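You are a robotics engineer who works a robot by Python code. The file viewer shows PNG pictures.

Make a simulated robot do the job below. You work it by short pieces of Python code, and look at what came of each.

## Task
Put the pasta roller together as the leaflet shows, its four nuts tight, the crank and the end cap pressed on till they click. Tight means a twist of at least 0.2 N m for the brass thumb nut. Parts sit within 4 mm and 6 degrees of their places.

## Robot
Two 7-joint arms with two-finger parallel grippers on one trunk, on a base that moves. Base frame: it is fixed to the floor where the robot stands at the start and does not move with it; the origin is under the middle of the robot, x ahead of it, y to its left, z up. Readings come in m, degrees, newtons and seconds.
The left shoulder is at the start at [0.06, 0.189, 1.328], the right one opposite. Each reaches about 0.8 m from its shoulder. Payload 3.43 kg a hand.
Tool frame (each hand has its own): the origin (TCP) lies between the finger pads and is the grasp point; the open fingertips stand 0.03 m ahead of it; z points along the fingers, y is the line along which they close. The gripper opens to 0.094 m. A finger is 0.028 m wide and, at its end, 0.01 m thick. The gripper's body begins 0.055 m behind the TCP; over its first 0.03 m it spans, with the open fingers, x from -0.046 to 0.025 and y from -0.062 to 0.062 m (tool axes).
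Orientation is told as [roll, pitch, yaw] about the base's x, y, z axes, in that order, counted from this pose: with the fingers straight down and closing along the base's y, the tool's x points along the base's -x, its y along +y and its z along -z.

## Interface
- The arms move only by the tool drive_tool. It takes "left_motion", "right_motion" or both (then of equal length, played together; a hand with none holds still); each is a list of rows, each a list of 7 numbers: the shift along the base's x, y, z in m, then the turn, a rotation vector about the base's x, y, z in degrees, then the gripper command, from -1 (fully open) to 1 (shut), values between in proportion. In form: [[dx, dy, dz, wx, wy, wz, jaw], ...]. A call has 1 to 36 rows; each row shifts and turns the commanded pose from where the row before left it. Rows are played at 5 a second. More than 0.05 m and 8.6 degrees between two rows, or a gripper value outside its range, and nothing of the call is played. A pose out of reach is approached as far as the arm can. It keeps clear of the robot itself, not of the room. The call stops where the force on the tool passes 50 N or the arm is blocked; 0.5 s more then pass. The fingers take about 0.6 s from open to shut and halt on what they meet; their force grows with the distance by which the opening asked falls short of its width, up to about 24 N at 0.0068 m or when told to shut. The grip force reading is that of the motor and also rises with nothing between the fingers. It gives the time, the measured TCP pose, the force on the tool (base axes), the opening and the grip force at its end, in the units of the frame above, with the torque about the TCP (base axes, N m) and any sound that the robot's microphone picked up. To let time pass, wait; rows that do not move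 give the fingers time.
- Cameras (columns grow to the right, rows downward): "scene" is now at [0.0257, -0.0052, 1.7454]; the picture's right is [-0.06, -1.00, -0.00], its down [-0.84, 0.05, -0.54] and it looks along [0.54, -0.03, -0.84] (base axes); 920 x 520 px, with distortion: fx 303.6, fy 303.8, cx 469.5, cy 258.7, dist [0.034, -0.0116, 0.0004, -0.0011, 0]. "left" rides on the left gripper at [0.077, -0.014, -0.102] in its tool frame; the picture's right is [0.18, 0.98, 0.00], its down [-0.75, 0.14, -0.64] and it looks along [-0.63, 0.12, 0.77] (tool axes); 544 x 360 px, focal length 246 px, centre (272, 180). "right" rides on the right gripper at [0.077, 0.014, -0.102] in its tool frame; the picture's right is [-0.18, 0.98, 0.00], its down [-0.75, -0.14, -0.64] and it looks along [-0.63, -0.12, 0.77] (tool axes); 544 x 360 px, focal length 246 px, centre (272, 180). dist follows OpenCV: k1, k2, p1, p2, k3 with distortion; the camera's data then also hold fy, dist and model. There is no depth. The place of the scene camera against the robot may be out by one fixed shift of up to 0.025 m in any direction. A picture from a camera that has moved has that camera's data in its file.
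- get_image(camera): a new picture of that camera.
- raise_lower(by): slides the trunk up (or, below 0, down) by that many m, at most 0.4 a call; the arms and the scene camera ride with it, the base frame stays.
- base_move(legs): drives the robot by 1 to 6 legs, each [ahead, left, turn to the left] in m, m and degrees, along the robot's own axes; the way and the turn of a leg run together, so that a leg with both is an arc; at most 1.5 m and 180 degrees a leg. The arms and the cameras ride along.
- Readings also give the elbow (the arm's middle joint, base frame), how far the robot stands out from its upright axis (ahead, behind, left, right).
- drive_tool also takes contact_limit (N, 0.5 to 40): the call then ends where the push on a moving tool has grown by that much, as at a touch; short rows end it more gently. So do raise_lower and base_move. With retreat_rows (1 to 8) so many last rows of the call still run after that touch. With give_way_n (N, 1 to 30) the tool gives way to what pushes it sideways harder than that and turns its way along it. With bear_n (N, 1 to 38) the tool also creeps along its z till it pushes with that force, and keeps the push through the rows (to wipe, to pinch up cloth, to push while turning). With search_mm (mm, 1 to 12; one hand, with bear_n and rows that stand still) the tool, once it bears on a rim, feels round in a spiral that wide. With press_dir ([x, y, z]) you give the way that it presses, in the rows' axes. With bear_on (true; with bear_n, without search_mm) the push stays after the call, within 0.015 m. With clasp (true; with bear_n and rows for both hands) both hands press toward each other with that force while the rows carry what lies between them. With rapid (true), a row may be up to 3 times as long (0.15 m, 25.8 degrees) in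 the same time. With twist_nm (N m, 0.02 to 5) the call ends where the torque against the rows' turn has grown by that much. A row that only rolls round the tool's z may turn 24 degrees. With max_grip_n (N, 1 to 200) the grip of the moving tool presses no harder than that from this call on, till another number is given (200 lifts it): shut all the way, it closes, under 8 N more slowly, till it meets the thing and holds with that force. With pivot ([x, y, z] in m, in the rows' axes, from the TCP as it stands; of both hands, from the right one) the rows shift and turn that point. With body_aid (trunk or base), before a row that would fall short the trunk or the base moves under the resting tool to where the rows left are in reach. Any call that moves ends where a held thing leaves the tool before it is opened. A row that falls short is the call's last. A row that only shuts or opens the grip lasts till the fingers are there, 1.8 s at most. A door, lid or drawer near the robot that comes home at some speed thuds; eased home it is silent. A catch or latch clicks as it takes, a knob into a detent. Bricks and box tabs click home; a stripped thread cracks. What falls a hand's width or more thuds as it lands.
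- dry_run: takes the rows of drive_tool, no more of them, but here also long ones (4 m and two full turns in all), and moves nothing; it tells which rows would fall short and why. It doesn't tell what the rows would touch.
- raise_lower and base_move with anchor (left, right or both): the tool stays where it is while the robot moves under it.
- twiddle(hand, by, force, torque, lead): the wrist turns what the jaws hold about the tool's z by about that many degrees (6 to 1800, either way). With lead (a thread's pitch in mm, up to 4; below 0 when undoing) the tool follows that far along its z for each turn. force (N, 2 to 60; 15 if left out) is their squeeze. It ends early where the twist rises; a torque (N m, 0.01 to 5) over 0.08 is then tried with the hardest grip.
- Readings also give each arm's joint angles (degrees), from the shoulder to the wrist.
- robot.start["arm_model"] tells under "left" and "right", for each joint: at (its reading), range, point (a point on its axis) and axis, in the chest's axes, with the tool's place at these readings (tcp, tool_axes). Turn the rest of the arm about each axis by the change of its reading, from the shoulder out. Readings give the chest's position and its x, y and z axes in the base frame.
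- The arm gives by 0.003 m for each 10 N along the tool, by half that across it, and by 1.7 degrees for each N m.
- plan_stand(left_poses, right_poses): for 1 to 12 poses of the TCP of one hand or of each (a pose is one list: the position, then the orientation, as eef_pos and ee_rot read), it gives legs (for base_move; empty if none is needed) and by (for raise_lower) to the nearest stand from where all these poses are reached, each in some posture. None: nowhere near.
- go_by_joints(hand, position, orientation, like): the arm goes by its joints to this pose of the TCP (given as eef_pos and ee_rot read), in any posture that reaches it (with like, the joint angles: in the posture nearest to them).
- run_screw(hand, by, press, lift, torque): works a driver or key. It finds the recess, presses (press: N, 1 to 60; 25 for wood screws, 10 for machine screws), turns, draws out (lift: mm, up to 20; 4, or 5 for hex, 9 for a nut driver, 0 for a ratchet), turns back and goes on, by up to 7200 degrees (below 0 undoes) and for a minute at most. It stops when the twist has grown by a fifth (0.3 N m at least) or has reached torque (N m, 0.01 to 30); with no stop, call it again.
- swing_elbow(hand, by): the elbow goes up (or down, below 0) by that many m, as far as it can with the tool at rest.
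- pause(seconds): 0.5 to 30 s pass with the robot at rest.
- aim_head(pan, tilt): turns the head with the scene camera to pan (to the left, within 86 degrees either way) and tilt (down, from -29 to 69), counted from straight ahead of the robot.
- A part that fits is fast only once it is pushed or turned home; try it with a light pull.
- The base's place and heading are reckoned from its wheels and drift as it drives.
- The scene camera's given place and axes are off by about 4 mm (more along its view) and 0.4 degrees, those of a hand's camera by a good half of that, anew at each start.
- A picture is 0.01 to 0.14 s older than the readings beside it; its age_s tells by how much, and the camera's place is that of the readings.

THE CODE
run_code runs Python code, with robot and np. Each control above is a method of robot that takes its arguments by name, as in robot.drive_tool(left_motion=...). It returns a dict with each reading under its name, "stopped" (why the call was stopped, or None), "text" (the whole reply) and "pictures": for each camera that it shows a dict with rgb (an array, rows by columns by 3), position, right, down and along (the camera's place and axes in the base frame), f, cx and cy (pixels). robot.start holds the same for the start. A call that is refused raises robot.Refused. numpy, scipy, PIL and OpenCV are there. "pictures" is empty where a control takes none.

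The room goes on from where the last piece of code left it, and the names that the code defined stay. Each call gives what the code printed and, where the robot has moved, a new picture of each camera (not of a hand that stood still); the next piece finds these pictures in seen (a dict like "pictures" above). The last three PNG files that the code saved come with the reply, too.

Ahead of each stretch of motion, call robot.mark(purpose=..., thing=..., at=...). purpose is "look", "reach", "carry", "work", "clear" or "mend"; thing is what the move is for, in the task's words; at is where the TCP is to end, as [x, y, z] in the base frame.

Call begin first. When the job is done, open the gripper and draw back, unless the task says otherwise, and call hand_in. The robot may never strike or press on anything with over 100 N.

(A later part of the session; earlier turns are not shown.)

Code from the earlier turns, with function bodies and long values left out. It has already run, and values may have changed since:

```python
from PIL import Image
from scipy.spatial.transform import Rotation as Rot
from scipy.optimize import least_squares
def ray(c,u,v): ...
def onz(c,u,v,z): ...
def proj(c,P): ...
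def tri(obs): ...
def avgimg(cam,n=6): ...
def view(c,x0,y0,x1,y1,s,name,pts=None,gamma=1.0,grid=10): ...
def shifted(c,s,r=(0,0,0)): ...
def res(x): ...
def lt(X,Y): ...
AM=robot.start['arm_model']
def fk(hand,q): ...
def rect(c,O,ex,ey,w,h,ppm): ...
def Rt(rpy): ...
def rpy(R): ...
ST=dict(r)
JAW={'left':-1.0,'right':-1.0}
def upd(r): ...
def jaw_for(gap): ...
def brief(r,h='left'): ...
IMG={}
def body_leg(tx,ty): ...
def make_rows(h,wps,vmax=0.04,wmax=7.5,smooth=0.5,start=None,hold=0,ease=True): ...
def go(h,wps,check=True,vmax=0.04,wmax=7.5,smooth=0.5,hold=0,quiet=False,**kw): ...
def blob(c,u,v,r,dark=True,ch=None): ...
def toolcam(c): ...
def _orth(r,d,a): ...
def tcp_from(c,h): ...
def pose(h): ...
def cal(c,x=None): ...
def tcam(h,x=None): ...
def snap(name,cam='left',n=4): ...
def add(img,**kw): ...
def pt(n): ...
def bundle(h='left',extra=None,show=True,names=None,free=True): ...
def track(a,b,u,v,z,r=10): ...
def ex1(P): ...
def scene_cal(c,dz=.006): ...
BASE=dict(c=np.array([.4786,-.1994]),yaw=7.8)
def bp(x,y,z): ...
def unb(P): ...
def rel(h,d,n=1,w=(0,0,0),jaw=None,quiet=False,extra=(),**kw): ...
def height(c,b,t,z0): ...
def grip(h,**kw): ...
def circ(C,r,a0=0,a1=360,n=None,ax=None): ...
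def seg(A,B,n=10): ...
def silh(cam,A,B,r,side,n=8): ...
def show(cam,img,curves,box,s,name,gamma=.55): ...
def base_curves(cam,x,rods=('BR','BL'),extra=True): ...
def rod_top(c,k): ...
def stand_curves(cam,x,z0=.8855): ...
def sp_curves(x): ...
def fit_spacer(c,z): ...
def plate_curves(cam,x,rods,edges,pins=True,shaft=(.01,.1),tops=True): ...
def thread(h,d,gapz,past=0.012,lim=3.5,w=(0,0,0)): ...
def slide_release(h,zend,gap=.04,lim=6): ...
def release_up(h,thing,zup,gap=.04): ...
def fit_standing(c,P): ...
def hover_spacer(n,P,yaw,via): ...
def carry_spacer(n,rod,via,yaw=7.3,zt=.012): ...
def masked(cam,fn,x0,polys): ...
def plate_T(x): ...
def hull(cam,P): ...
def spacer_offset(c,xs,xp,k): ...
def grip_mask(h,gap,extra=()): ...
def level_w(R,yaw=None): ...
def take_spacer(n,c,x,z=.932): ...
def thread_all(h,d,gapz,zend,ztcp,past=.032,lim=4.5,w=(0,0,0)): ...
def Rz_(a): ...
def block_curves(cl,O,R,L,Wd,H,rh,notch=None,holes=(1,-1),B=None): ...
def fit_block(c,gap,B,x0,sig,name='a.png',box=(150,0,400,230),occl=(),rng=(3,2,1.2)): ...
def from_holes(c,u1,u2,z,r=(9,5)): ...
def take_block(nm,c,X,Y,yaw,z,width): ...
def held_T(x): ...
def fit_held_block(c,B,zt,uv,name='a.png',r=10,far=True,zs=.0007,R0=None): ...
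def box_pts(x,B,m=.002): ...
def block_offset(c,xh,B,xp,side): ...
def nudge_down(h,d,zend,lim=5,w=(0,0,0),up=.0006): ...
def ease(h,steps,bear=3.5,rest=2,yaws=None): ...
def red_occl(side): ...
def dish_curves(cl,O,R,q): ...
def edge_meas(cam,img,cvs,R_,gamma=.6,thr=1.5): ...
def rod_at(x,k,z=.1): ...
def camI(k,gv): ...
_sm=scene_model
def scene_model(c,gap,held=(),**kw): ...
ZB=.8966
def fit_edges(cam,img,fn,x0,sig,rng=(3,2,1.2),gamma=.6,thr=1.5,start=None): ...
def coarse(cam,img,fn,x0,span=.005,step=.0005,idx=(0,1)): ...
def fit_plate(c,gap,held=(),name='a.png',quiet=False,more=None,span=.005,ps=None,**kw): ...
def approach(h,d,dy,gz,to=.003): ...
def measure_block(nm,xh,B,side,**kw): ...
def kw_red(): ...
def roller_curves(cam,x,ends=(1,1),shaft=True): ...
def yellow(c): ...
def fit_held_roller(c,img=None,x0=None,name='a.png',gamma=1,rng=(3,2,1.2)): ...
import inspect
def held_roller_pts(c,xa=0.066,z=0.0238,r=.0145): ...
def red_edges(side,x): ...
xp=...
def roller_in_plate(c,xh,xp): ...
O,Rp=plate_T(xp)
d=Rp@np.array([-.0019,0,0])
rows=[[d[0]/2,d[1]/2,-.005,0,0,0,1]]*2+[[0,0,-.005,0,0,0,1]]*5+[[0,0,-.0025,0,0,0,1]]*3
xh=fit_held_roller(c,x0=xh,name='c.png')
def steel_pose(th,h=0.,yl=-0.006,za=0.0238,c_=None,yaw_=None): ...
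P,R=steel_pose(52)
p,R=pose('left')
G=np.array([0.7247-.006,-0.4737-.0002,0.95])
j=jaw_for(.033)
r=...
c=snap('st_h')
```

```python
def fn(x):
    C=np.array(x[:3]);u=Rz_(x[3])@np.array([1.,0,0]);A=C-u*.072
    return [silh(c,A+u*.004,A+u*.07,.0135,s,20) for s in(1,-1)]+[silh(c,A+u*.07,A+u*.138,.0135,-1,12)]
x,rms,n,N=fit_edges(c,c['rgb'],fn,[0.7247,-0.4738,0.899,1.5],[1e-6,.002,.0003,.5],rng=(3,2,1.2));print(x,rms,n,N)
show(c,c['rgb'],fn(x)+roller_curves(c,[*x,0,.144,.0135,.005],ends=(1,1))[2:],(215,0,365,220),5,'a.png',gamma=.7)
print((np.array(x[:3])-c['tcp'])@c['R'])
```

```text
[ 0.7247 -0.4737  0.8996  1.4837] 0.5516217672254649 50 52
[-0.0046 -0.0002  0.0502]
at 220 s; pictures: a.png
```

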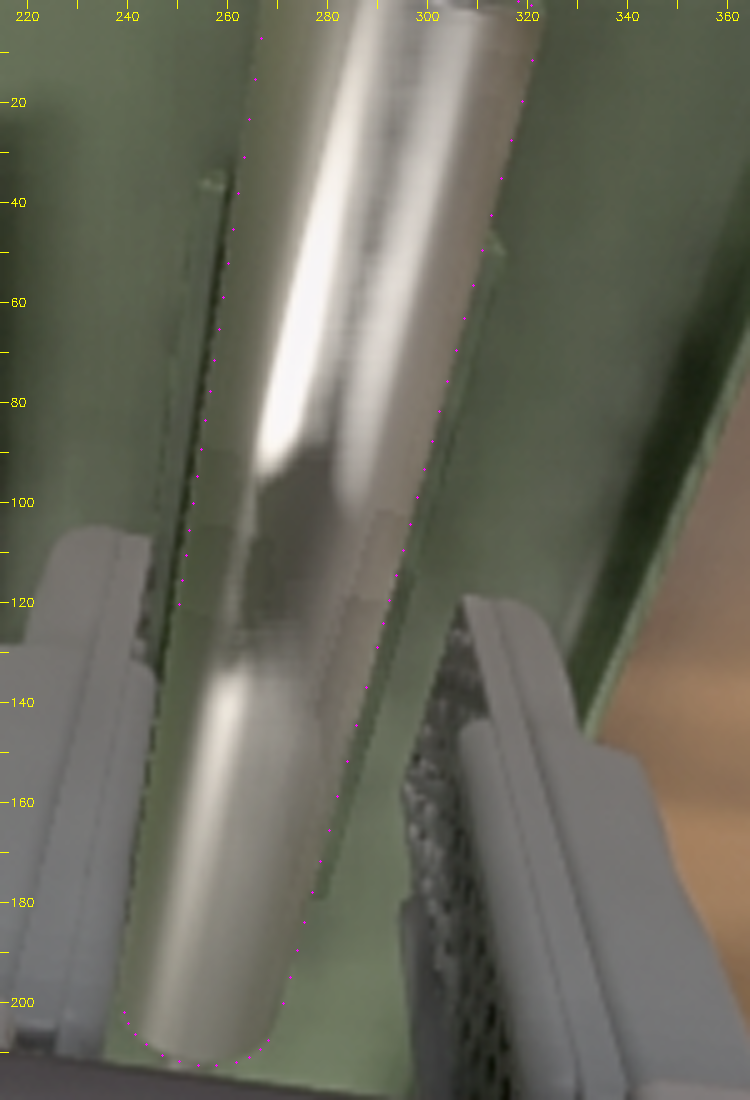

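```python
j=JAW['left']
rows=[[-.0005,-.0001,-.005,0,0,0,j]]*2+[[0,0,-.005,0,0,0,j]]*2+[[0,0,-.003,0,0,0,j],[0,0,-.002,0,0,0,j],[0,0,-.0015,0,0,0,j],[0,0,-.0015,0,0,0,j],[0,0,-.001,0,0,0,j]]
r=upd(robot.drive_tool(left_motion=rows,contact_limit=3.5));brief(r)
p,R=pose('left');print(p)
if 0.9210<p[2]<0.9245:
    r=rel('left',(0,0,0.0006),1,extra=[[0,0,0,0,0,0,1]])
    if 0.025<r['left_finger_gap']<0.029:
        robot.mark(purpose='carry',thing='steel roller',at=[0.719,-0.474,0.95])
        r=upd(robot.drive_tool(left_motion=[[0,0,.004,0,0,0,1],[0,0,.008,0,0,0,1],[0,0,.008,0,0,0,1],[0,0,.005,0,0,0,1]]));brief(r)
c=snap('st_up');print(c['tcp']);Image.fromarray(c['rgb']).resize((1088,720),Image.BICUBIC).save('a.png')
```

```text
stop: stopped in row 9 (left hand): the force on the tool changed by as much as was asked; the commanded pose now lies on the row's line, as far along as the tool got | t 222.3 | pos [0.72, -0.4755, 0.9236] rot [-0.2, 0.1, 1.7] F [0.0, 0.5, 0.9] T [0.0, 0.03, 0.01] gap 0.0331 gf 0.0 q [45.5, 66.6, 31.5, 46.3, 0.5, 35.5, 26.7]
   > left joints allow a turn about the tool's z of: [200.0, -140.0]
   > stopped in row 9 (left hand): the force on the tool changed by as much as was asked; the commanded pose now lies on the row's line, as far along as the tool got
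[ 0.7208 -0.474   0.9236]
stop: None | t 222.9 | pos [0.7199, -0.476, 0.9235] rot [-0.2, 0.1, 1.7] F [1.2, 1.6, -0.5] T [0.06, -0.13, 0.01] gap 0.0276 gf 23.3 q [45.3, 66.8, 31.3, 46.2, 0.4, 35.8, 27.0]
   > left joints allow a turn about the tool's z of: [200.0, -140.0]
stop: None | t 224.1 | pos [0.7186, -0.4754, 0.947] rot [-0.2, 0.2, 1.7] F [0.3, 0.2, -3.6] T [0.0, 0.03, 0.01] gap 0.0277 gf 24.1 q [45.4, 61.7, 32.5, 49.5, 0.5, 36.3, 26.8]
   > left joints allow a turn about the tool's z of: [200.0, -140.0]
[ 0.7202 -0.4741  0.9472]
at 224 s; pictures: scene, left, a.png
```

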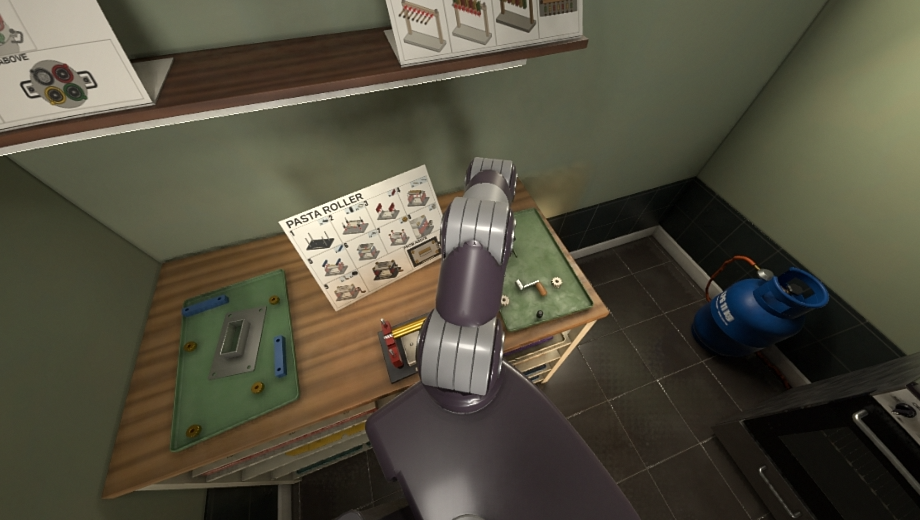

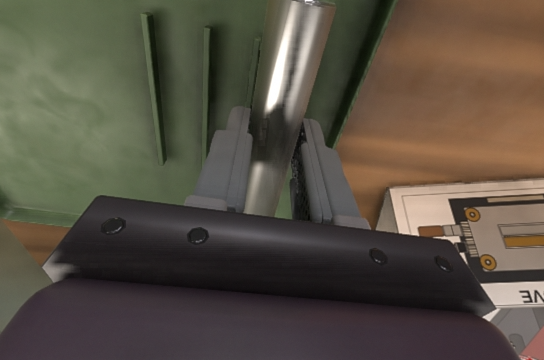

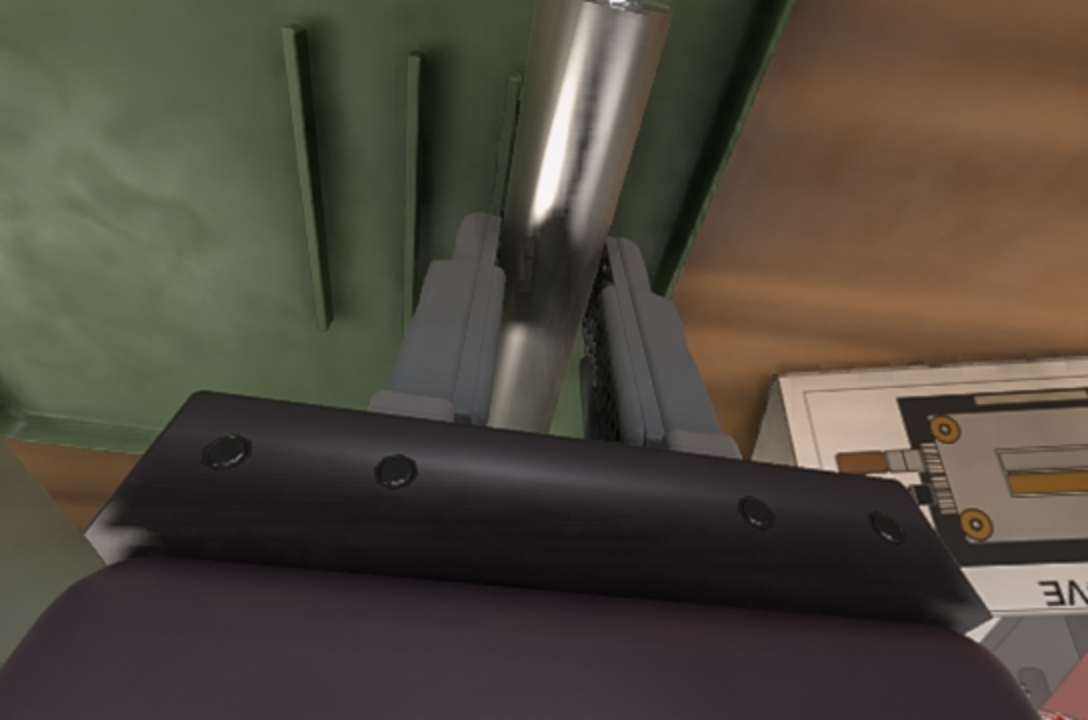

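```python
def chest_T(stand,dz=0.):
    R=Rz_(stand[2]);return np.array([stand[0],stand[1],1.3275+dz]),R
def ik(h,P,R,stand,dz=0.,q0=None,ntry=8,margin=2,w0=0.):
    O,Rc=chest_T(stand,dz);Pl=Rc.T@(np.array(P)-O);Rl=Rc.T@R;rg=np.array(AM[h]['range']);lo=rg[:,0]+margin;hi=rg[:,1]-margin
    rs=np.random.RandomState(0);best=None
    qref=np.array(q0 if q0 is not None else AM[h]['at'],float)
    for t in range(ntry):
        qq=np.clip(qref,lo+.1,hi-.1) if t==0 else rs.uniform(lo,hi)
        def f(q):
            p,Rr,_=fk(h,q);return np.r_[(p-Pl)*1000,Rot.from_matrix(Rr@Rl.T).as_rotvec(degrees=True)*2,(q-qref)*.002]
        s=least_squares(f,qq,bounds=(lo,hi),max_nfev=60);e=np.linalg.norm(s.fun[:6])
        if best is None or e<best[0]-.3: best=(e,s.x)
        if best[0]<.5:break
    return best
def virt(P,R,stand):
    cur=ST['robot x, y, heading'];O1,R1=chest_T(stand);O0,R0=chest_T(cur)
    return O0+R0@R1.T@(np.array(P)-O1),R0@R1.T@R
def vplan(h,poses,stand):
    L=[]
    for P,R in poses:
        p,r_=virt(P,R,stand);L.append([*map(float,p),*map(float,rpy(r_))])
    return robot.plan_stand(**{h+'_poses':L})['text'].replace('\n',' ')
BL={'c':np.array([0.4758,-0.1943]),'yaw':7.15}
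def bpl(x,y,z): return np.r_[BL['c']+(Rz_(BL['yaw'])@[x,y,0])[:2],z]
for st in[(0.075,0.13,-71),(0.075,0.16,-71),(0.075,0.19,-71)]:
    print(st)
    T={'steel52':steel_pose(52,0,c_=BL['c']),'steel52h':steel_pose(52,0.08,c_=BL['c']),'steel40h':steel_pose(40,0.08,c_=BL['c']),
       'farblue':((0.761,0.418,0.92),Rt((0,0,-81))),'farblue_h':((0.761,0.418,0.96),Rt((0,0,-81))),
       'rblock':(bpl(0,-.085,1.06),Rt((0,0,7))),'nutRB':(bpl(.042,-.085,1.055),Rt((0,0,-60))),'nutF':((0.408,0.372,.92),Rt((0,0,30))),'nutG':((0.638,0.433,.92),Rt((0,0,30)))}
    for k,(P,R) in T.items():
        e,q=ik('left',P,R,st);print('  ',k,round(e,1),q.round(0),vplan('left',[(P,R)],st))
```

```text
(0.075, 0.13, -71)
   steel52 0.0 [-17.  56.  36.  80. 101. -53.  80.] legs: [] by: 0.0
   steel52h 0.0 [-17.  42.  35.  91. 105. -54.  75.] legs: [] by: 0.0
   steel40h 0.0 [-12.  37.  32.  96. 107. -42.  68.] legs: [] by: 0.0
   farblue 4.8 [ 101.  104.  -12.   33.   -0.   53. -111.] legs: [[-0.15, 0.075, 0.0]] by: -0.2
   farblue_h 2.3 [ 101.   96.  -12.   43.   -0.   53. -111.] legs: [[-0.15, 0.075, 0.0]] by: -0.1
   rblock 0.0 [ 8. 49. 18. 77. -0. 36. 70.] legs: [] by: 0.0
   nutRB 0.0 [13. 53. 16. 73. -0. 39. -2.] legs: [[0.075, 0.0, 0.0]] by: 0.0
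   nutF 0.0 [-49. 126.  93.  57.  -0. -96. 150.] legs: [[-0.075, 0.0, 0.0]] by: 0.0
   nutG 0.0 [110.  72.  16.  63.  -0.  29.  -9.] legs: [] by: -0.2
(0.075, 0.16, -71)
   steel52 0.0 [-18.  61.  30.  76. 105. -54.  74.] legs: [] by: 0.0
   steel52h 0.0 [-18.  47.  30.  86. 108. -56.  69.] legs: [] by: 0.0
   steel40h 0.0 [-13.  42.  26.  92. 112. -44.  62.] legs: [] by: 0.0
   farblue 0.0 [  98.   97.   -3.   33.   -0.   53. -108.] legs: [[-0.15, 0.075, 0.0]] by: -0.2
   farblue_h 0.0 [  98.   86.    2.   42.   -0.   51. -108.] legs: [[-0.15, 0.075, 0.0]] by: -0.1
   rblock 0.0 [ 7. 54. 15. 70. -0. 41. 71.] legs: [[0.075, 0.0, 0.0]] by: 0.0
   nutRB 0.0 [11. 58. 13. 66. -0. 44. -0.] legs: [[0.075, 0.0, 0.0]] by: 0.0
   nutF 0.0 [-52. 119.  93.  63.  -0. -95. 153.] legs: [] by: 0.0
   nutG 0.0 [107.  69.  18.  68.  -0.  24.  -6.] legs: [] by: -0.1
(0.075, 0.19, -71)
   steel52 0.0 [-18.  66.  24.  72. 109. -56.  68.] legs: [] by: 0.0
   steel52h 0.0 [-18.  51.  25.  81. 111. -57.  64.] legs: [] by: 0.0
   steel40h 0.0 [-13.  47.  22.  87. 117. -46.  56.] legs: [] by: 0.0
   farblue 0.0 [  95.   90.    2.   41.   -0.   47. -105.] legs: [[-0.15, 0.075, 0.0]] by: -0.2
   farblue_h 0.0 [  95.   82.    4.   49.   -0.   46. -105.] legs: [[-0.15, 0.075, 0.0]] by: -0.1
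   rblock 0.0 [ 5. 61. 10. 62. -0. 47. 73.] legs: [[0.075, 0.0, 0.0]] by: 0.0
   nutRB 0.0 [10. 65.  8. 57. -0. 50.  1.] legs: [[0.075, 0.0, 0.0]] by: 0.0
   nutF 0.0 [124.  17.  92.  70.  -4.   0. -19.] legs: [] by: 0.0
   nutG 0.0 [104.  67.  19.  73.  -0.  21.  -3.] legs: [] by: 0.0
at 224 s; pictures: scene
```

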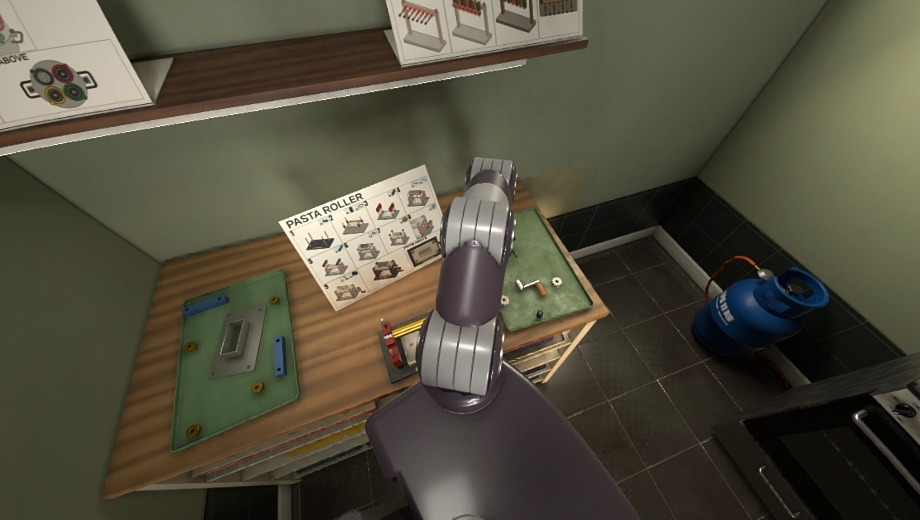

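```python
def vdry(h,poses,stand,short=True):
    p,R=pose(h);rows=[]
    for P,Q in poses:
        p2,R2=virt(P,Q,stand) if stand is not None else (np.array(P,float),Q)
        rows.append([*map(float,p2-p),*map(float,Rot.from_matrix(R2@R.T).as_rotvec(degrees=True)),JAW[h]]);p,R=p2,R2
    t=robot.dry_run(**{h+'_motion':rows})['text']
    return 'OK' if 'every row is in reach' in t else t.replace('\n',' ')[:420]
def tiltR(yaw,th,ax=1): return Rt((0,0,yaw))@Rot.from_rotvec(np.eye(3)[ax]*np.radians(th)).as_matrix()
for st in[(0.08,0.15,-71),(0.08,0.17,-71),(0.08,0.19,-71)]:
    print(st)
    sh=np.array([st[0]+.198,st[1]+.005])
    mid=(np.r_[sh+[.35,0],1.08],Rt((0,0,0)))
    print('  far',vdry('left',[mid,((0.761,0.418,0.98),Rt((0,0,99))),((0.761,0.418,0.92),Rt((0,0,99)))],st))
    print('  RB',vdry('left',[mid,(bpl(0,-.085,1.08),Rt((0,0,7))),(bpl(.042,-.085,1.07),Rt((0,0,-60)))],st))
```

```text
(0.08, 0.15, -71)
  far OK
  RB OK
(0.08, 0.17, -71)
  far OK
  RB OK
(0.08, 0.19, -71)
  far OK
  RB OK
at 224 s; pictures: scene
```

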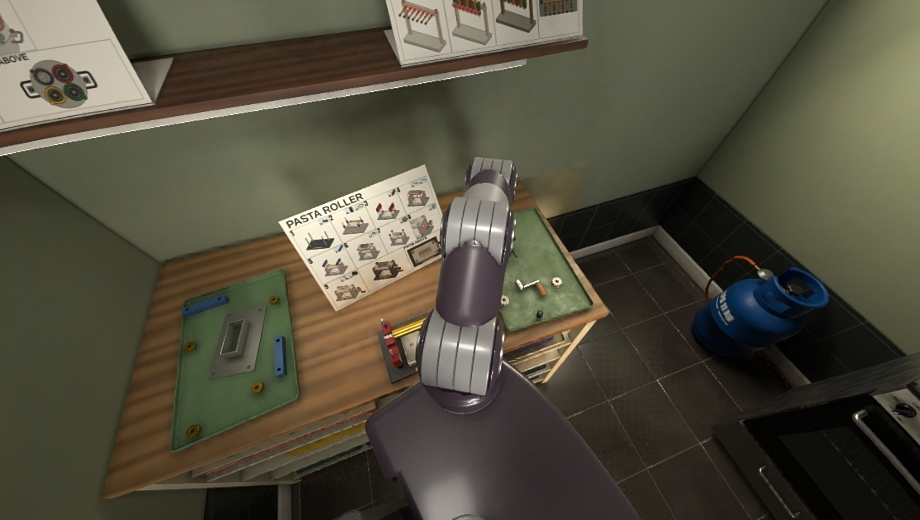

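```python
STAND=(0.075,0.18,ST['robot x, y, heading'][2])
xh=fit_held_roller(c,img=c['rgb'],x0=[0.067,0,0.024,0,0,0.0135],name='c.png')
YL=-0.005
Pw,Rw=steel_pose(52,0.085,yl=YL,c_=np.array([0.477,-0.197]),yaw_=7.1)
Pv,Rv=virt(Pw,Rw,STAND);print(Pw,Pv)
robot.mark(purpose='carry',thing='steel roller',at=[float(Pw[0]),float(Pw[1]),0.986])
R1=Rot.from_euler('y',-8,degrees=True).as_matrix()@Rt((0,0,22))
r=go('left',[((0.685,-0.50,1.02),R1,None,0.03),(Pv,Rv,None,0.035)],wmax=6.5)
c=snap('st_c');Image.fromarray(c['rgb']).resize((1088,720),Image.BICUBIC).save('a.png');print(c['tcp'],rpy(c['R']))
```

```text
held roller [67.    0.29 23.94  0.39  0.45 13.99] 0.24 40 40
[ 0.4441 -0.2061  1.0713] [ 0.4557 -0.6541  1.0713]
Traceback (most recent call last):
  File "code102", line 8, in <module>
    r=go('left',[((0.685,-0.50,1.02),R1,None,0.03),(Pv,Rv,None,0.035)],wmax=6.5)
  File "code13", line 35, in go
    if 'every row is in reach' not in t: raise RuntimeError(t)
                                         ^^^^^^^^^^^^^^^^^^^^^
RuntimeError: left hand would fall short: row 12, 13, 14, 15, 16, 17, 18 (row 12: joint 3, 7 at its end (1 is at the shoulder); short by 0.019 m and 6.0 degrees; another posture of the arm reaches the last pose; with body_aid the robot looks for a place from which the rows are in reach)
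at 224 s; pictures: scene, c.png
```

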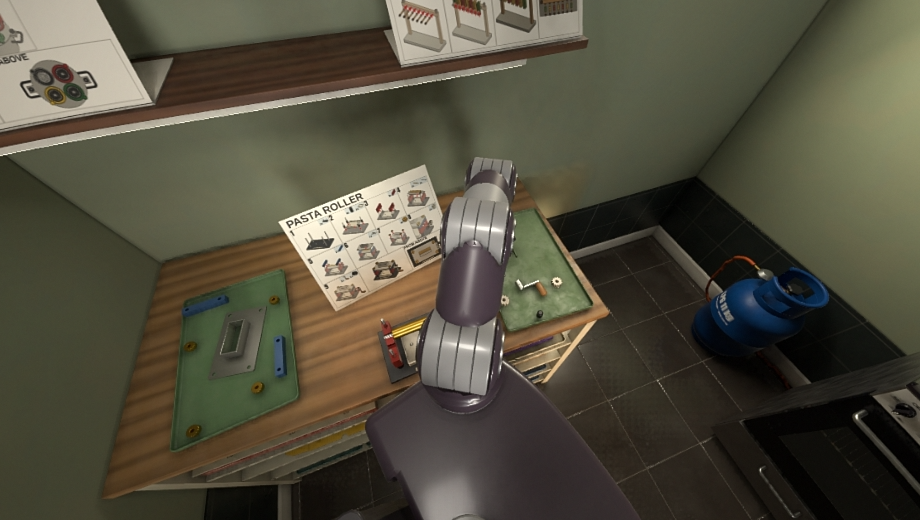

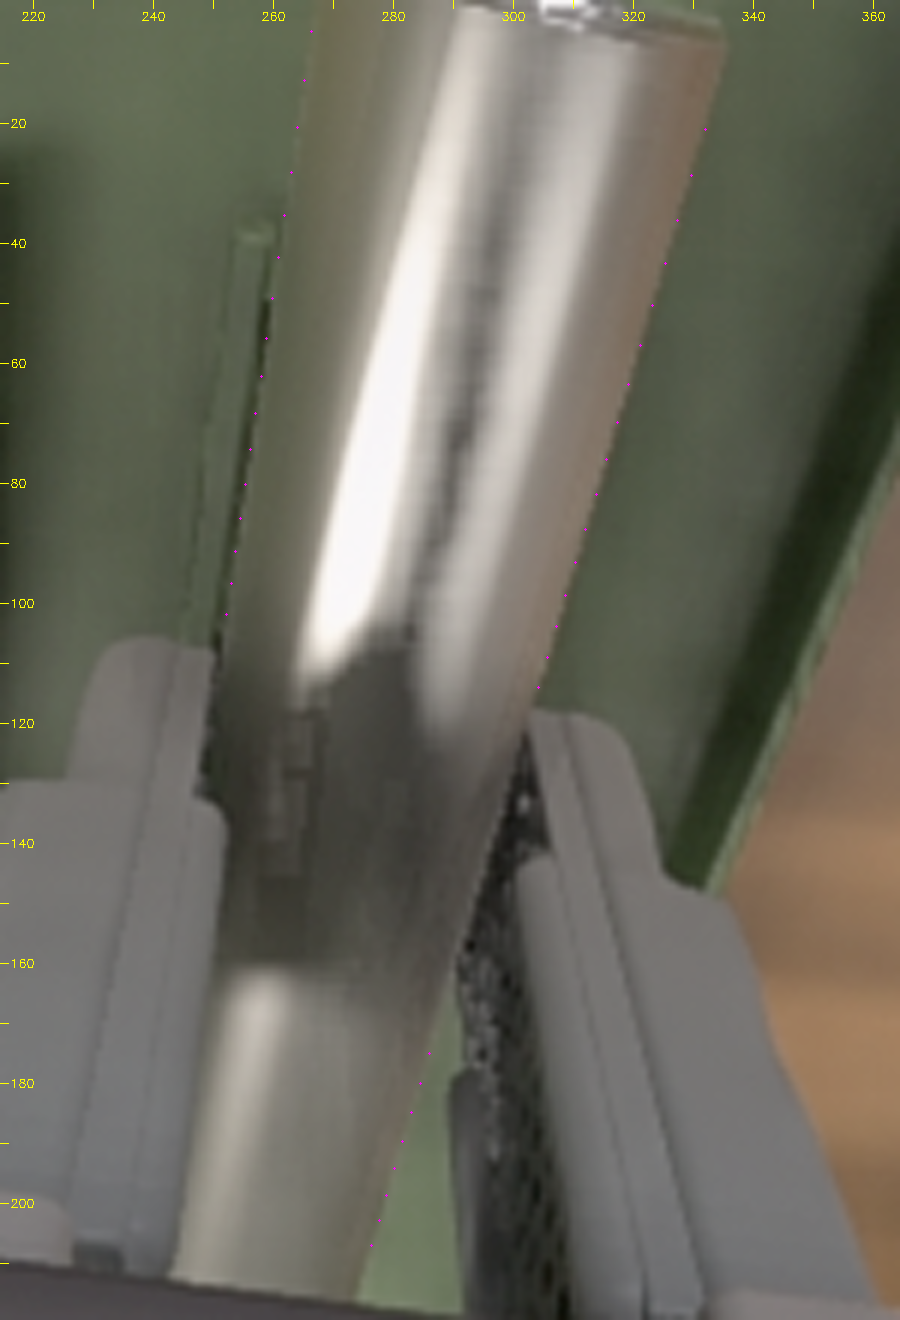

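```python
def Rroll(yaw,th): return Rz_(yaw-90)@Rot.from_euler('y',-th,degrees=True).as_matrix()@Rt((0,0,90))
def test(h,wps,**kw):
    rows=make_rows(h,wps,**kw);t=robot.dry_run(**{h+'_motion':rows})['text'] if len(rows)<=36 else 'long'
    return len(rows),t.replace('\n',' ')[:330]
C1=[((0.69,-0.475,1.01),Rroll(15,0),None,0.03),((0.63,-0.48,1.06),Rroll(55,22),None,0.035),((0.61,-0.52,1.075),Rroll(56,48),None,0.035),((0.54,-0.60,1.075),Rroll(75,52),None,0.035),(Pv,Rv,None,.035)]
print(test('left',C1,wmax=7))
C2=[((0.69,-0.475,1.01),Rroll(18,3),None,0.03),((0.62,-0.50,1.06),Rroll(52,38),None,0.035),((0.54,-0.60,1.075),Rroll(72,52),None,0.035),(Pv,Rv,None,.035)]
print(test('left',C2,wmax=7))
print(robot.dry_run(left_motion=[[0,0,.01,0,0,0,1]])['text'])
```

```text
(20, 'every row is in reach')
(18, 'left hand would fall short: row 9, 11, 12, 13, 14, 15, 16, 17, 18 (row 9: joint 3 at its end (1 is at the shoulder); short by 0.004 m and 2.0 degrees; another posture of the arm reaches the last pose; with body_aid the robot looks for a place from which the rows are in reach)')
every row is in reach
at 224 s; pictures: scene
```

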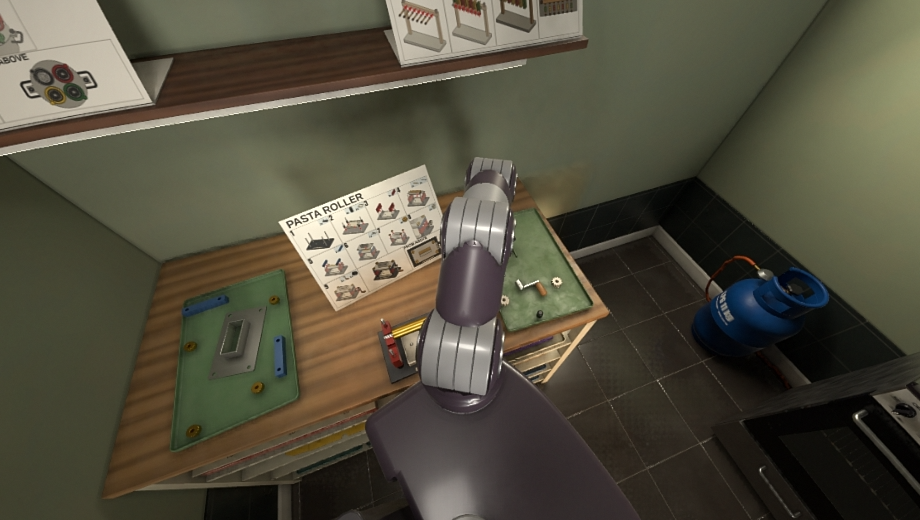

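```python
r=go('left',C1,wmax=7)
c=snap('st_c');Image.fromarray(c['rgb']).resize((1088,720),Image.BICUBIC).save('a.png');print(c['tcp'],rpy(c['R']))
```

```text
stop: None | t 229.7 | pos [0.4548, -0.6542, 1.0725] rot [-51.8, -0.2, 96.9] F [-0.5, 0.4, -4.2] T [-0.04, 0.1, 0.01] gap 0.0277 gf 24.1 q [-17.4, 35.8, 51.6, 65.4, 113.9, -59.0, 57.6]
   > left joints allow a turn about the tool's z of: [240.0, -130.0]
[ 0.454  -0.6535  1.0735] [-51.9229  -0.3176  96.822 ]
at 230 s; pictures: scene, left, a.png
```

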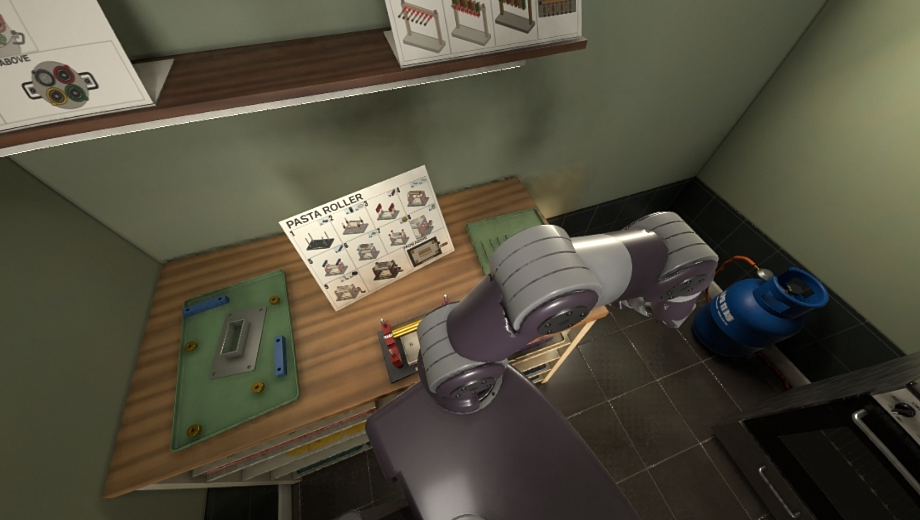

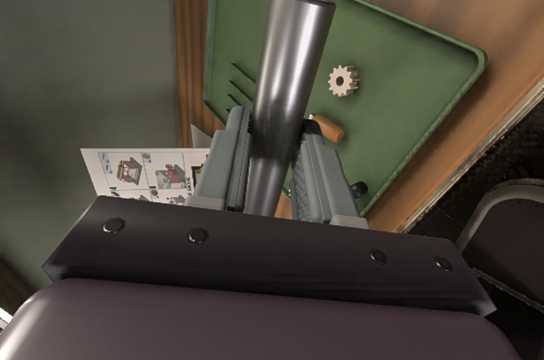

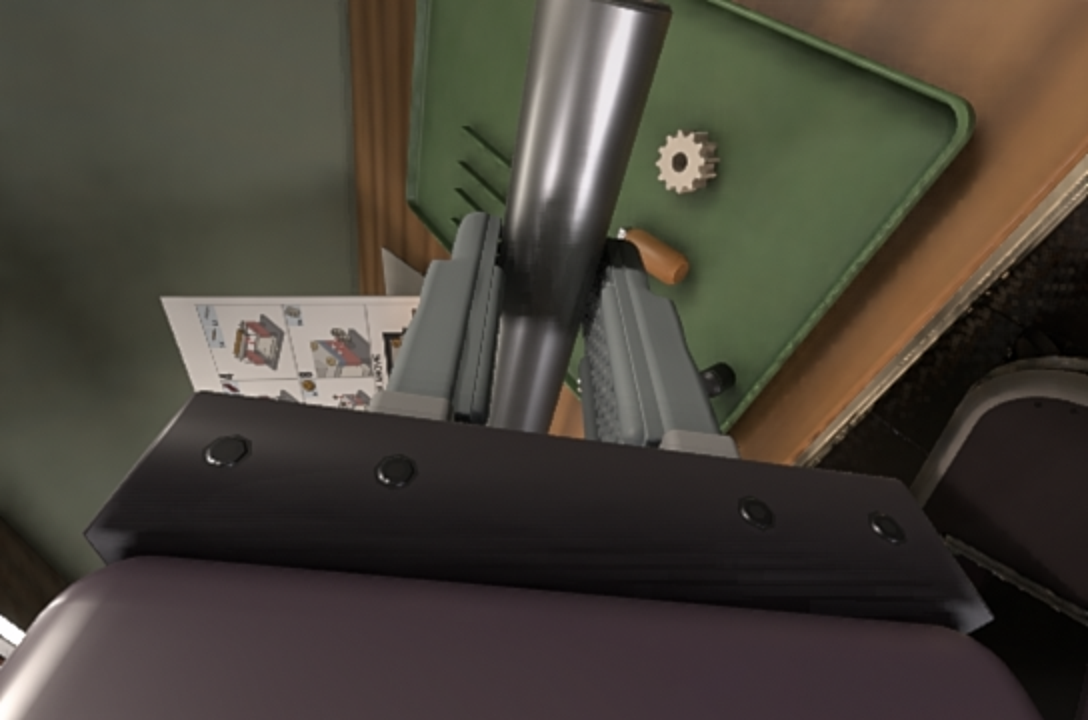

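```python
leg=body_leg(STAND[0],STAND[1]);print(leg)
r=upd(robot.base_move(legs=[leg]));brief(r);print(r['robot x, y, heading'])
c=snap('st_p');Image.fromarray(c['rgb']).resize((1088,720),Image.BICUBIC).save('a.png');print(c['tcp'],rpy(c['R']))
s=snap('L2','scene')
```

```text
[-0.4276036828058388, 0.13414041319037148, 0.0]
stop: None | t 233.0 | pos [0.4349, -0.1926, 1.0733] rot [-51.9, -0.2, 96.6] F [-0.6, -0.5, -3.9] T [-0.03, 0.14, -0.01] gap 0.0277 gf 24.3 q [-17.3, 35.8, 51.5, 65.3, 113.9, -59.0, 57.6]
[0.064, 0.1924, -71.5]
[ 0.4335 -0.1924  1.0732] [-51.733   -0.2313  96.6463]
at 233 s; pictures: scene, right, left, a.png
```

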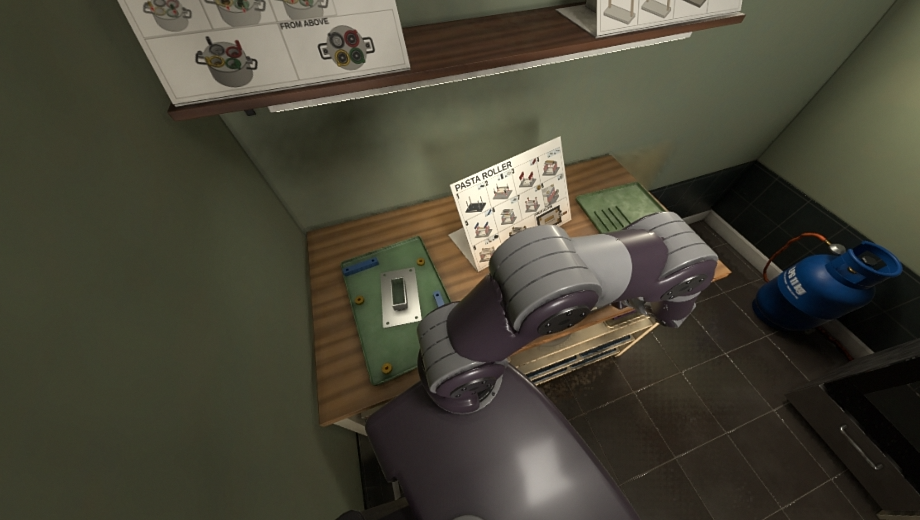

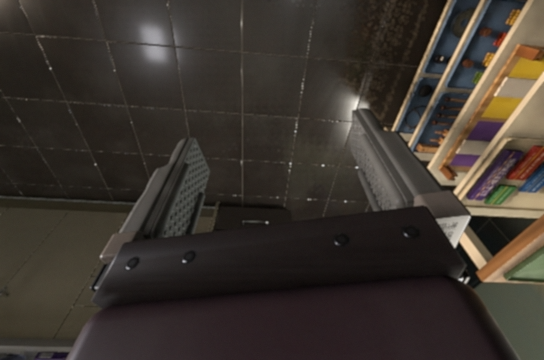

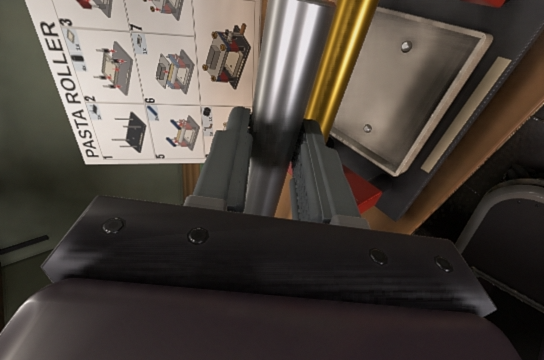

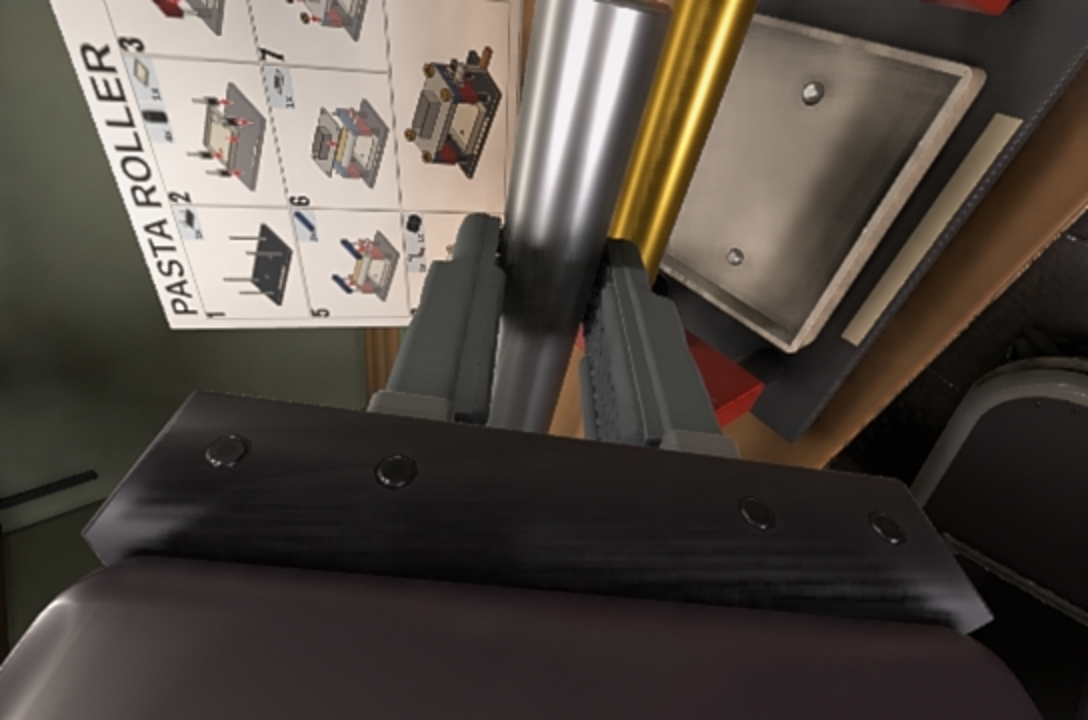

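```python
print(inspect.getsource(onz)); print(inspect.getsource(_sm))
for uv,z in(((494,35),ZB+.018),((396.5,177),ZB+.018),((397,221),ZB),((406,46),ZB+.008),((367.5,128),ZB+.008)):
    P=onz(c,uv,z);print(P, Rz_(-7.1)@(P-np.array([.4758,-.1943,0])))
```

```text
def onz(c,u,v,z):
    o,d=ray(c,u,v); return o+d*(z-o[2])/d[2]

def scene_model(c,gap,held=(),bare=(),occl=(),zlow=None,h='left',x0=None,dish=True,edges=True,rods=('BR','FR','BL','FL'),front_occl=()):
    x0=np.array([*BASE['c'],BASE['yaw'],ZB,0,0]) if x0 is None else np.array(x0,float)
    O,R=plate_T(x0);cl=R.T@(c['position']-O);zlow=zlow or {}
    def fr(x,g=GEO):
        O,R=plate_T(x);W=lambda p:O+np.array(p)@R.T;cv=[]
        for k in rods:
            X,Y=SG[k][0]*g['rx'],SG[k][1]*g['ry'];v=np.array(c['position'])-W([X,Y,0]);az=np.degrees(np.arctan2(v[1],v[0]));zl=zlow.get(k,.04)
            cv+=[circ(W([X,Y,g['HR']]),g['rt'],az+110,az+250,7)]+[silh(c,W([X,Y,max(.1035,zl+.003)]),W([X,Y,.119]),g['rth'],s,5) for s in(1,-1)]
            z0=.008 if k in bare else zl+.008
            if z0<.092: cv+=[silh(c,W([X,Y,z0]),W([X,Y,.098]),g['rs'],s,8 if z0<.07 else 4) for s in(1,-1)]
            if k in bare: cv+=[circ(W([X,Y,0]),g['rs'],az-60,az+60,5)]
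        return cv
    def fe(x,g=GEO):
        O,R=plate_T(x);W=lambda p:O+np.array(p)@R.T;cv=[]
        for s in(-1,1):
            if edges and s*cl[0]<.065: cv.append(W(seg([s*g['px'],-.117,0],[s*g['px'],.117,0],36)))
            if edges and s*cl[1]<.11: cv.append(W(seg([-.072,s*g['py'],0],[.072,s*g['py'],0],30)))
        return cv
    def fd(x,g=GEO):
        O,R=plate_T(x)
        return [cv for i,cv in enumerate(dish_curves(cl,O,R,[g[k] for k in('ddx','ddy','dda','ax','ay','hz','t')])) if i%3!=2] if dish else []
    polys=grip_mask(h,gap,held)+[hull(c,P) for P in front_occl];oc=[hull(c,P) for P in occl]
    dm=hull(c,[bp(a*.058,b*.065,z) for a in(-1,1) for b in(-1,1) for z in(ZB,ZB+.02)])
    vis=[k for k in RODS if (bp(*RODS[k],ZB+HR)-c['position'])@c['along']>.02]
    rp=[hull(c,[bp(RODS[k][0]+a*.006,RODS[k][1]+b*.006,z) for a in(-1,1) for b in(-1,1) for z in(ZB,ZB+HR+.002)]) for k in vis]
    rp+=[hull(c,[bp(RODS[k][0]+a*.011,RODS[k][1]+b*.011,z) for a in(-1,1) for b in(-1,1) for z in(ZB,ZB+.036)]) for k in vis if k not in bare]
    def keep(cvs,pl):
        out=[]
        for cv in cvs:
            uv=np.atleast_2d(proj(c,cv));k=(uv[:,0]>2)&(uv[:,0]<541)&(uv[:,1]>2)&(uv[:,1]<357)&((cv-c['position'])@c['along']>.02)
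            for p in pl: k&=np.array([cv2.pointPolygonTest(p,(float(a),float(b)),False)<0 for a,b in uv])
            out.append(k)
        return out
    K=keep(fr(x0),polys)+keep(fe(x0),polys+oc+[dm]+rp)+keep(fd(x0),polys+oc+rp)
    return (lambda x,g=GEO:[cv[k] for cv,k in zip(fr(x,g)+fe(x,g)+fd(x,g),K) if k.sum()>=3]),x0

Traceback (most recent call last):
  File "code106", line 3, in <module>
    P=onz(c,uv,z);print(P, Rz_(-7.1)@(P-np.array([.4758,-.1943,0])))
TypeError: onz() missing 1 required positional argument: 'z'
at 233 s; pictures: none, as the robot has not moved
```

```python
L=[]
for uv,z in(((494,35),ZB+.018),((396.5,177),ZB+.018),((397,221),ZB),((406,46),ZB+.008),((367.5,128),ZB+.008)):
    P=onz(c,*uv,z);L.append(P);print(P, Rz_(-7.1)@(P-np.array([.4758,-.1943,0])))
yaw0=np.degrees(np.arctan2(*(L[1]-L[0])[[1,0]]))-90;print(yaw0)
c0=(L[0]+L[1])/2+Rz_(yaw0)@[.055,0,0];print(c0)
BASE['c']=c0[:2].copy();BASE['yaw']=7.1
def brass_occl(): return [bp(.015+a*.015,b*.075,ZB+.075+d*.015) for a in(-1,1) for b in(-1,1) for d in(-1,1)]
def brass_more(c):
    def more(x):
        O,R=plate_T(x);A=O+R@[.015,-.055,.075];B=O+R@[.015,-.0,.075];C=O+R@[.015,.03,.075]
        return [silh(c,A,C,.0135,-1,14)]
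    return more
kw=kw_red();kw['front_occl']=[brass_occl(),held_roller_pts(c,.067)];kw['rods']=()
xp=fit_plate(c,0.0277,(),'a.png',**kw)
show(c,c['rgb'],red_edges(-1,xp)+red_edges(1,xp)+brass_more(c)(xp),(280,0,544,240),5,'b.png',gamma=.7)
```

```text
[ 0.4242 -0.2627  0.9146] [-0.0597 -0.0615  0.9146]
[ 0.4116 -0.1396  0.9146] [-0.0569  0.0622  0.9146]
[ 0.3836 -0.0881  0.8966] [-0.0783  0.1168  0.8966]
[ 0.4775 -0.2343  0.9046] [-0.0033 -0.0399  0.9046]
[ 0.4675 -0.1563  0.9046] [-0.0036  0.0388  0.9046]
5.8221281195558845
[ 0.4726 -0.1956  0.9146]
plate [ 467.4  -198.03    7.5   894.81   -0.03   -0.02] 0.33 30 32
at 233 s; pictures: a.png, b.png
```

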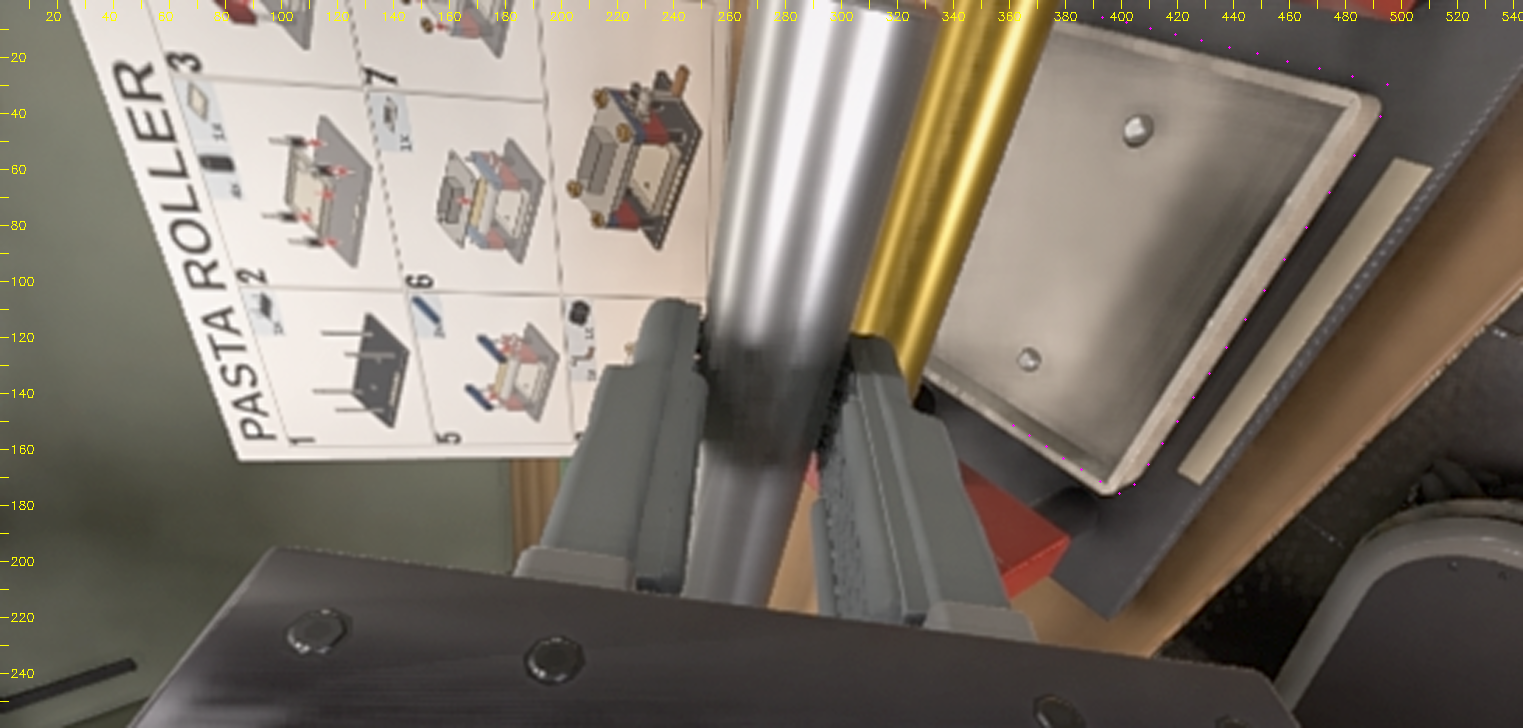

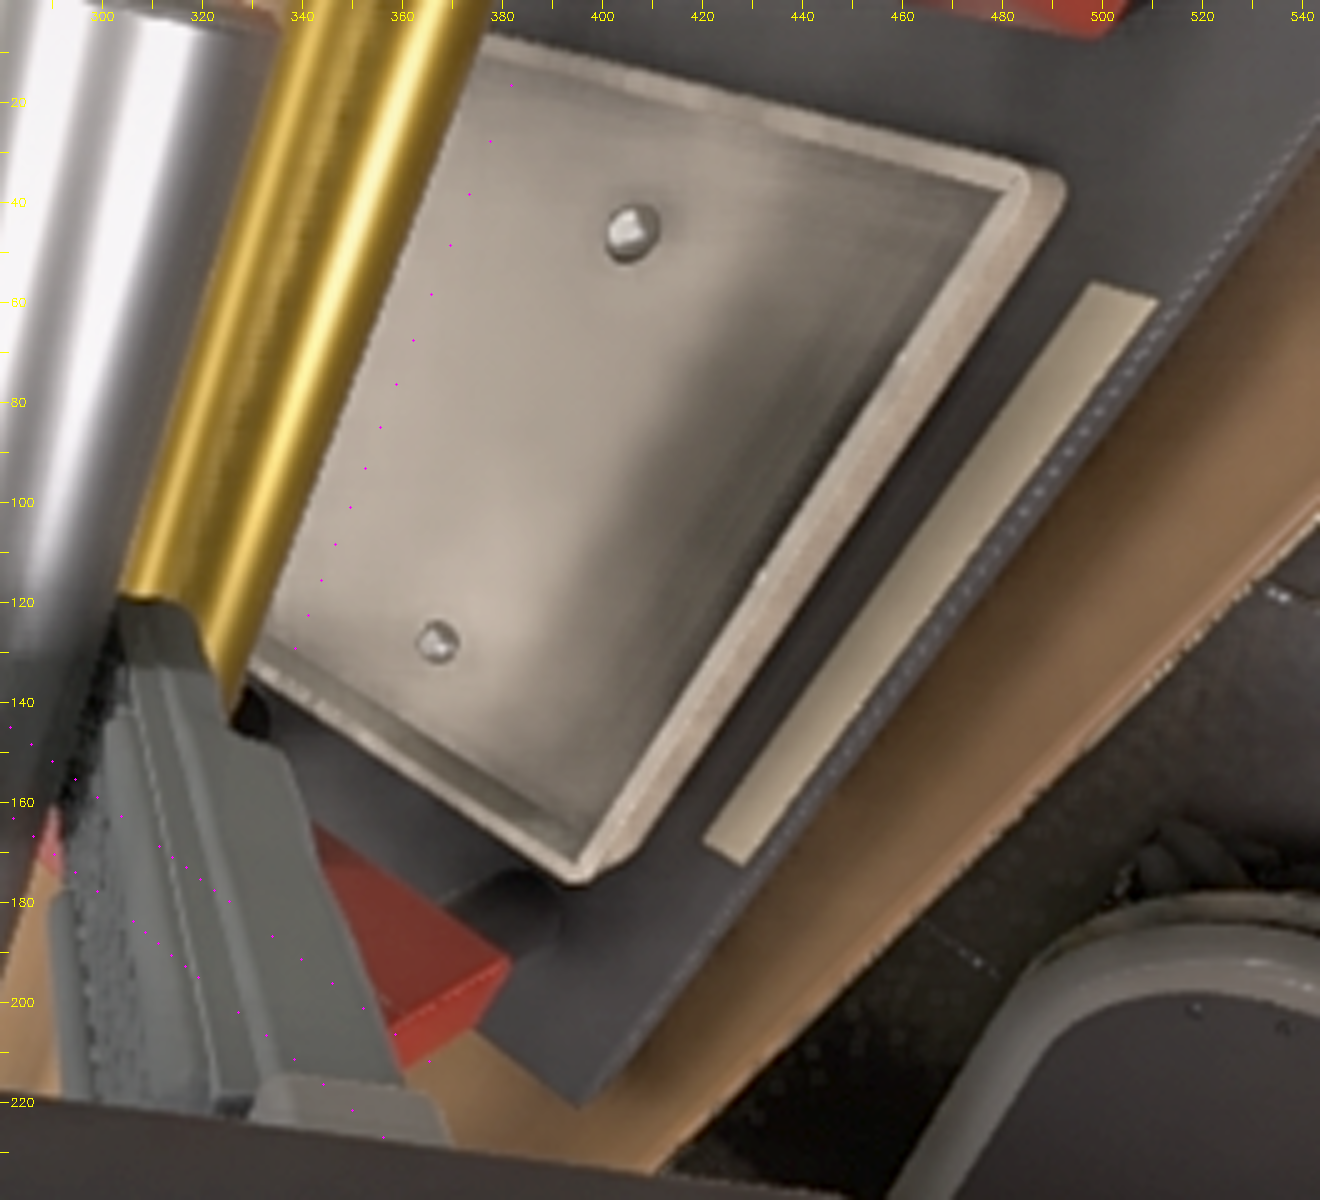

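```python
def pnp_plate(c,obs,x0=None,ps=(.02,.02,2,.002,.3,.3)):
    x0=np.array([*BASE['c'],BASE['yaw'],ZB,0,0]) if x0 is None else np.array(x0)
    def f(x):
        O,R=plate_T(x);return np.r_[np.concatenate([proj(c,O+R@np.array(P))-np.array(uv) for P,uv in obs]),(x-x0)/np.array(ps)*.5]
    s=least_squares(f,x0,x_scale=ps);print('pnp',(s.x*[1e3,1e3,1,1e3,1,1]).round(2),s.fun[:2*len(obs)].round(1));return s.x
obs=[((-.0554,-.0613,.018),(485.5,33.9)),((-.0546,.0636,.018),(395.1,176.5)),((-.056,.075,.0345),(381.7,192.1)),((-.056,-.075,.0345),(499.1,7.1)),((0,-.04,.006),(405.5,45.5)),((0,.04,.006),(367,127.7))]
x1=pnp_plate(c,obs)
def F(x):
    O,R=plate_T(x);W=lambda p:O+np.array(p)@R.T
    cv=[silh(c,W([.015,-.06,.075]),W([.015,.035,.075]),.0135,-1,20),silh(c,W([.015,-.06,.075]),W([.015,.0,.075]),.0135,1,10)]
    cv+=[W(seg([-.054,.075,.0345],[-.025,.075,.0345],8)),W(seg([-.056,.078,.0345],[-.056,.093,.0345],4)),W(seg([-.054,-.075,.0345],[-.04,-.075,.0345],5))]
    cv+=[W(seg([-.05,-.0613,.018],[.005,-.0617,.018],12)),W(seg([-.05,.0636,.018],[.02,.0631,.018],12)),W(seg([-.072,.11955,0],[-.05,.11955,0],6))]
    return cv
xp,rms,n,N=fit_edges(c,c['rgb'],F,x1,[.003,.003,1,.002,.3,.3],rng=(2,1.5,1.2));print((xp*[1e3,1e3,1,1e3,1,1]).round(2),rms,n,N)
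O,R=plate_T(xp)
show(c,c['rgb'],F(xp)+[O+seg([-.07445,-.11,0],[-.07445,.1195,0],40)@R.T]+red_edges(1,xp),(280,0,544,240),5,'b.png',gamma=.7)
```

```text
pnp [ 475.21 -193.94    7.27  895.08    0.09    0.08] [ 2.1  0.3 -0.2  0.4  0.5 -0.6 -1.2 -0.  -0.8  0.  -0.6 -0.2]
[ 474.21 -194.32    6.91  895.5     0.18   -0.11] 0.2513602135759106 76 77
at 233 s; pictures: b.png
```

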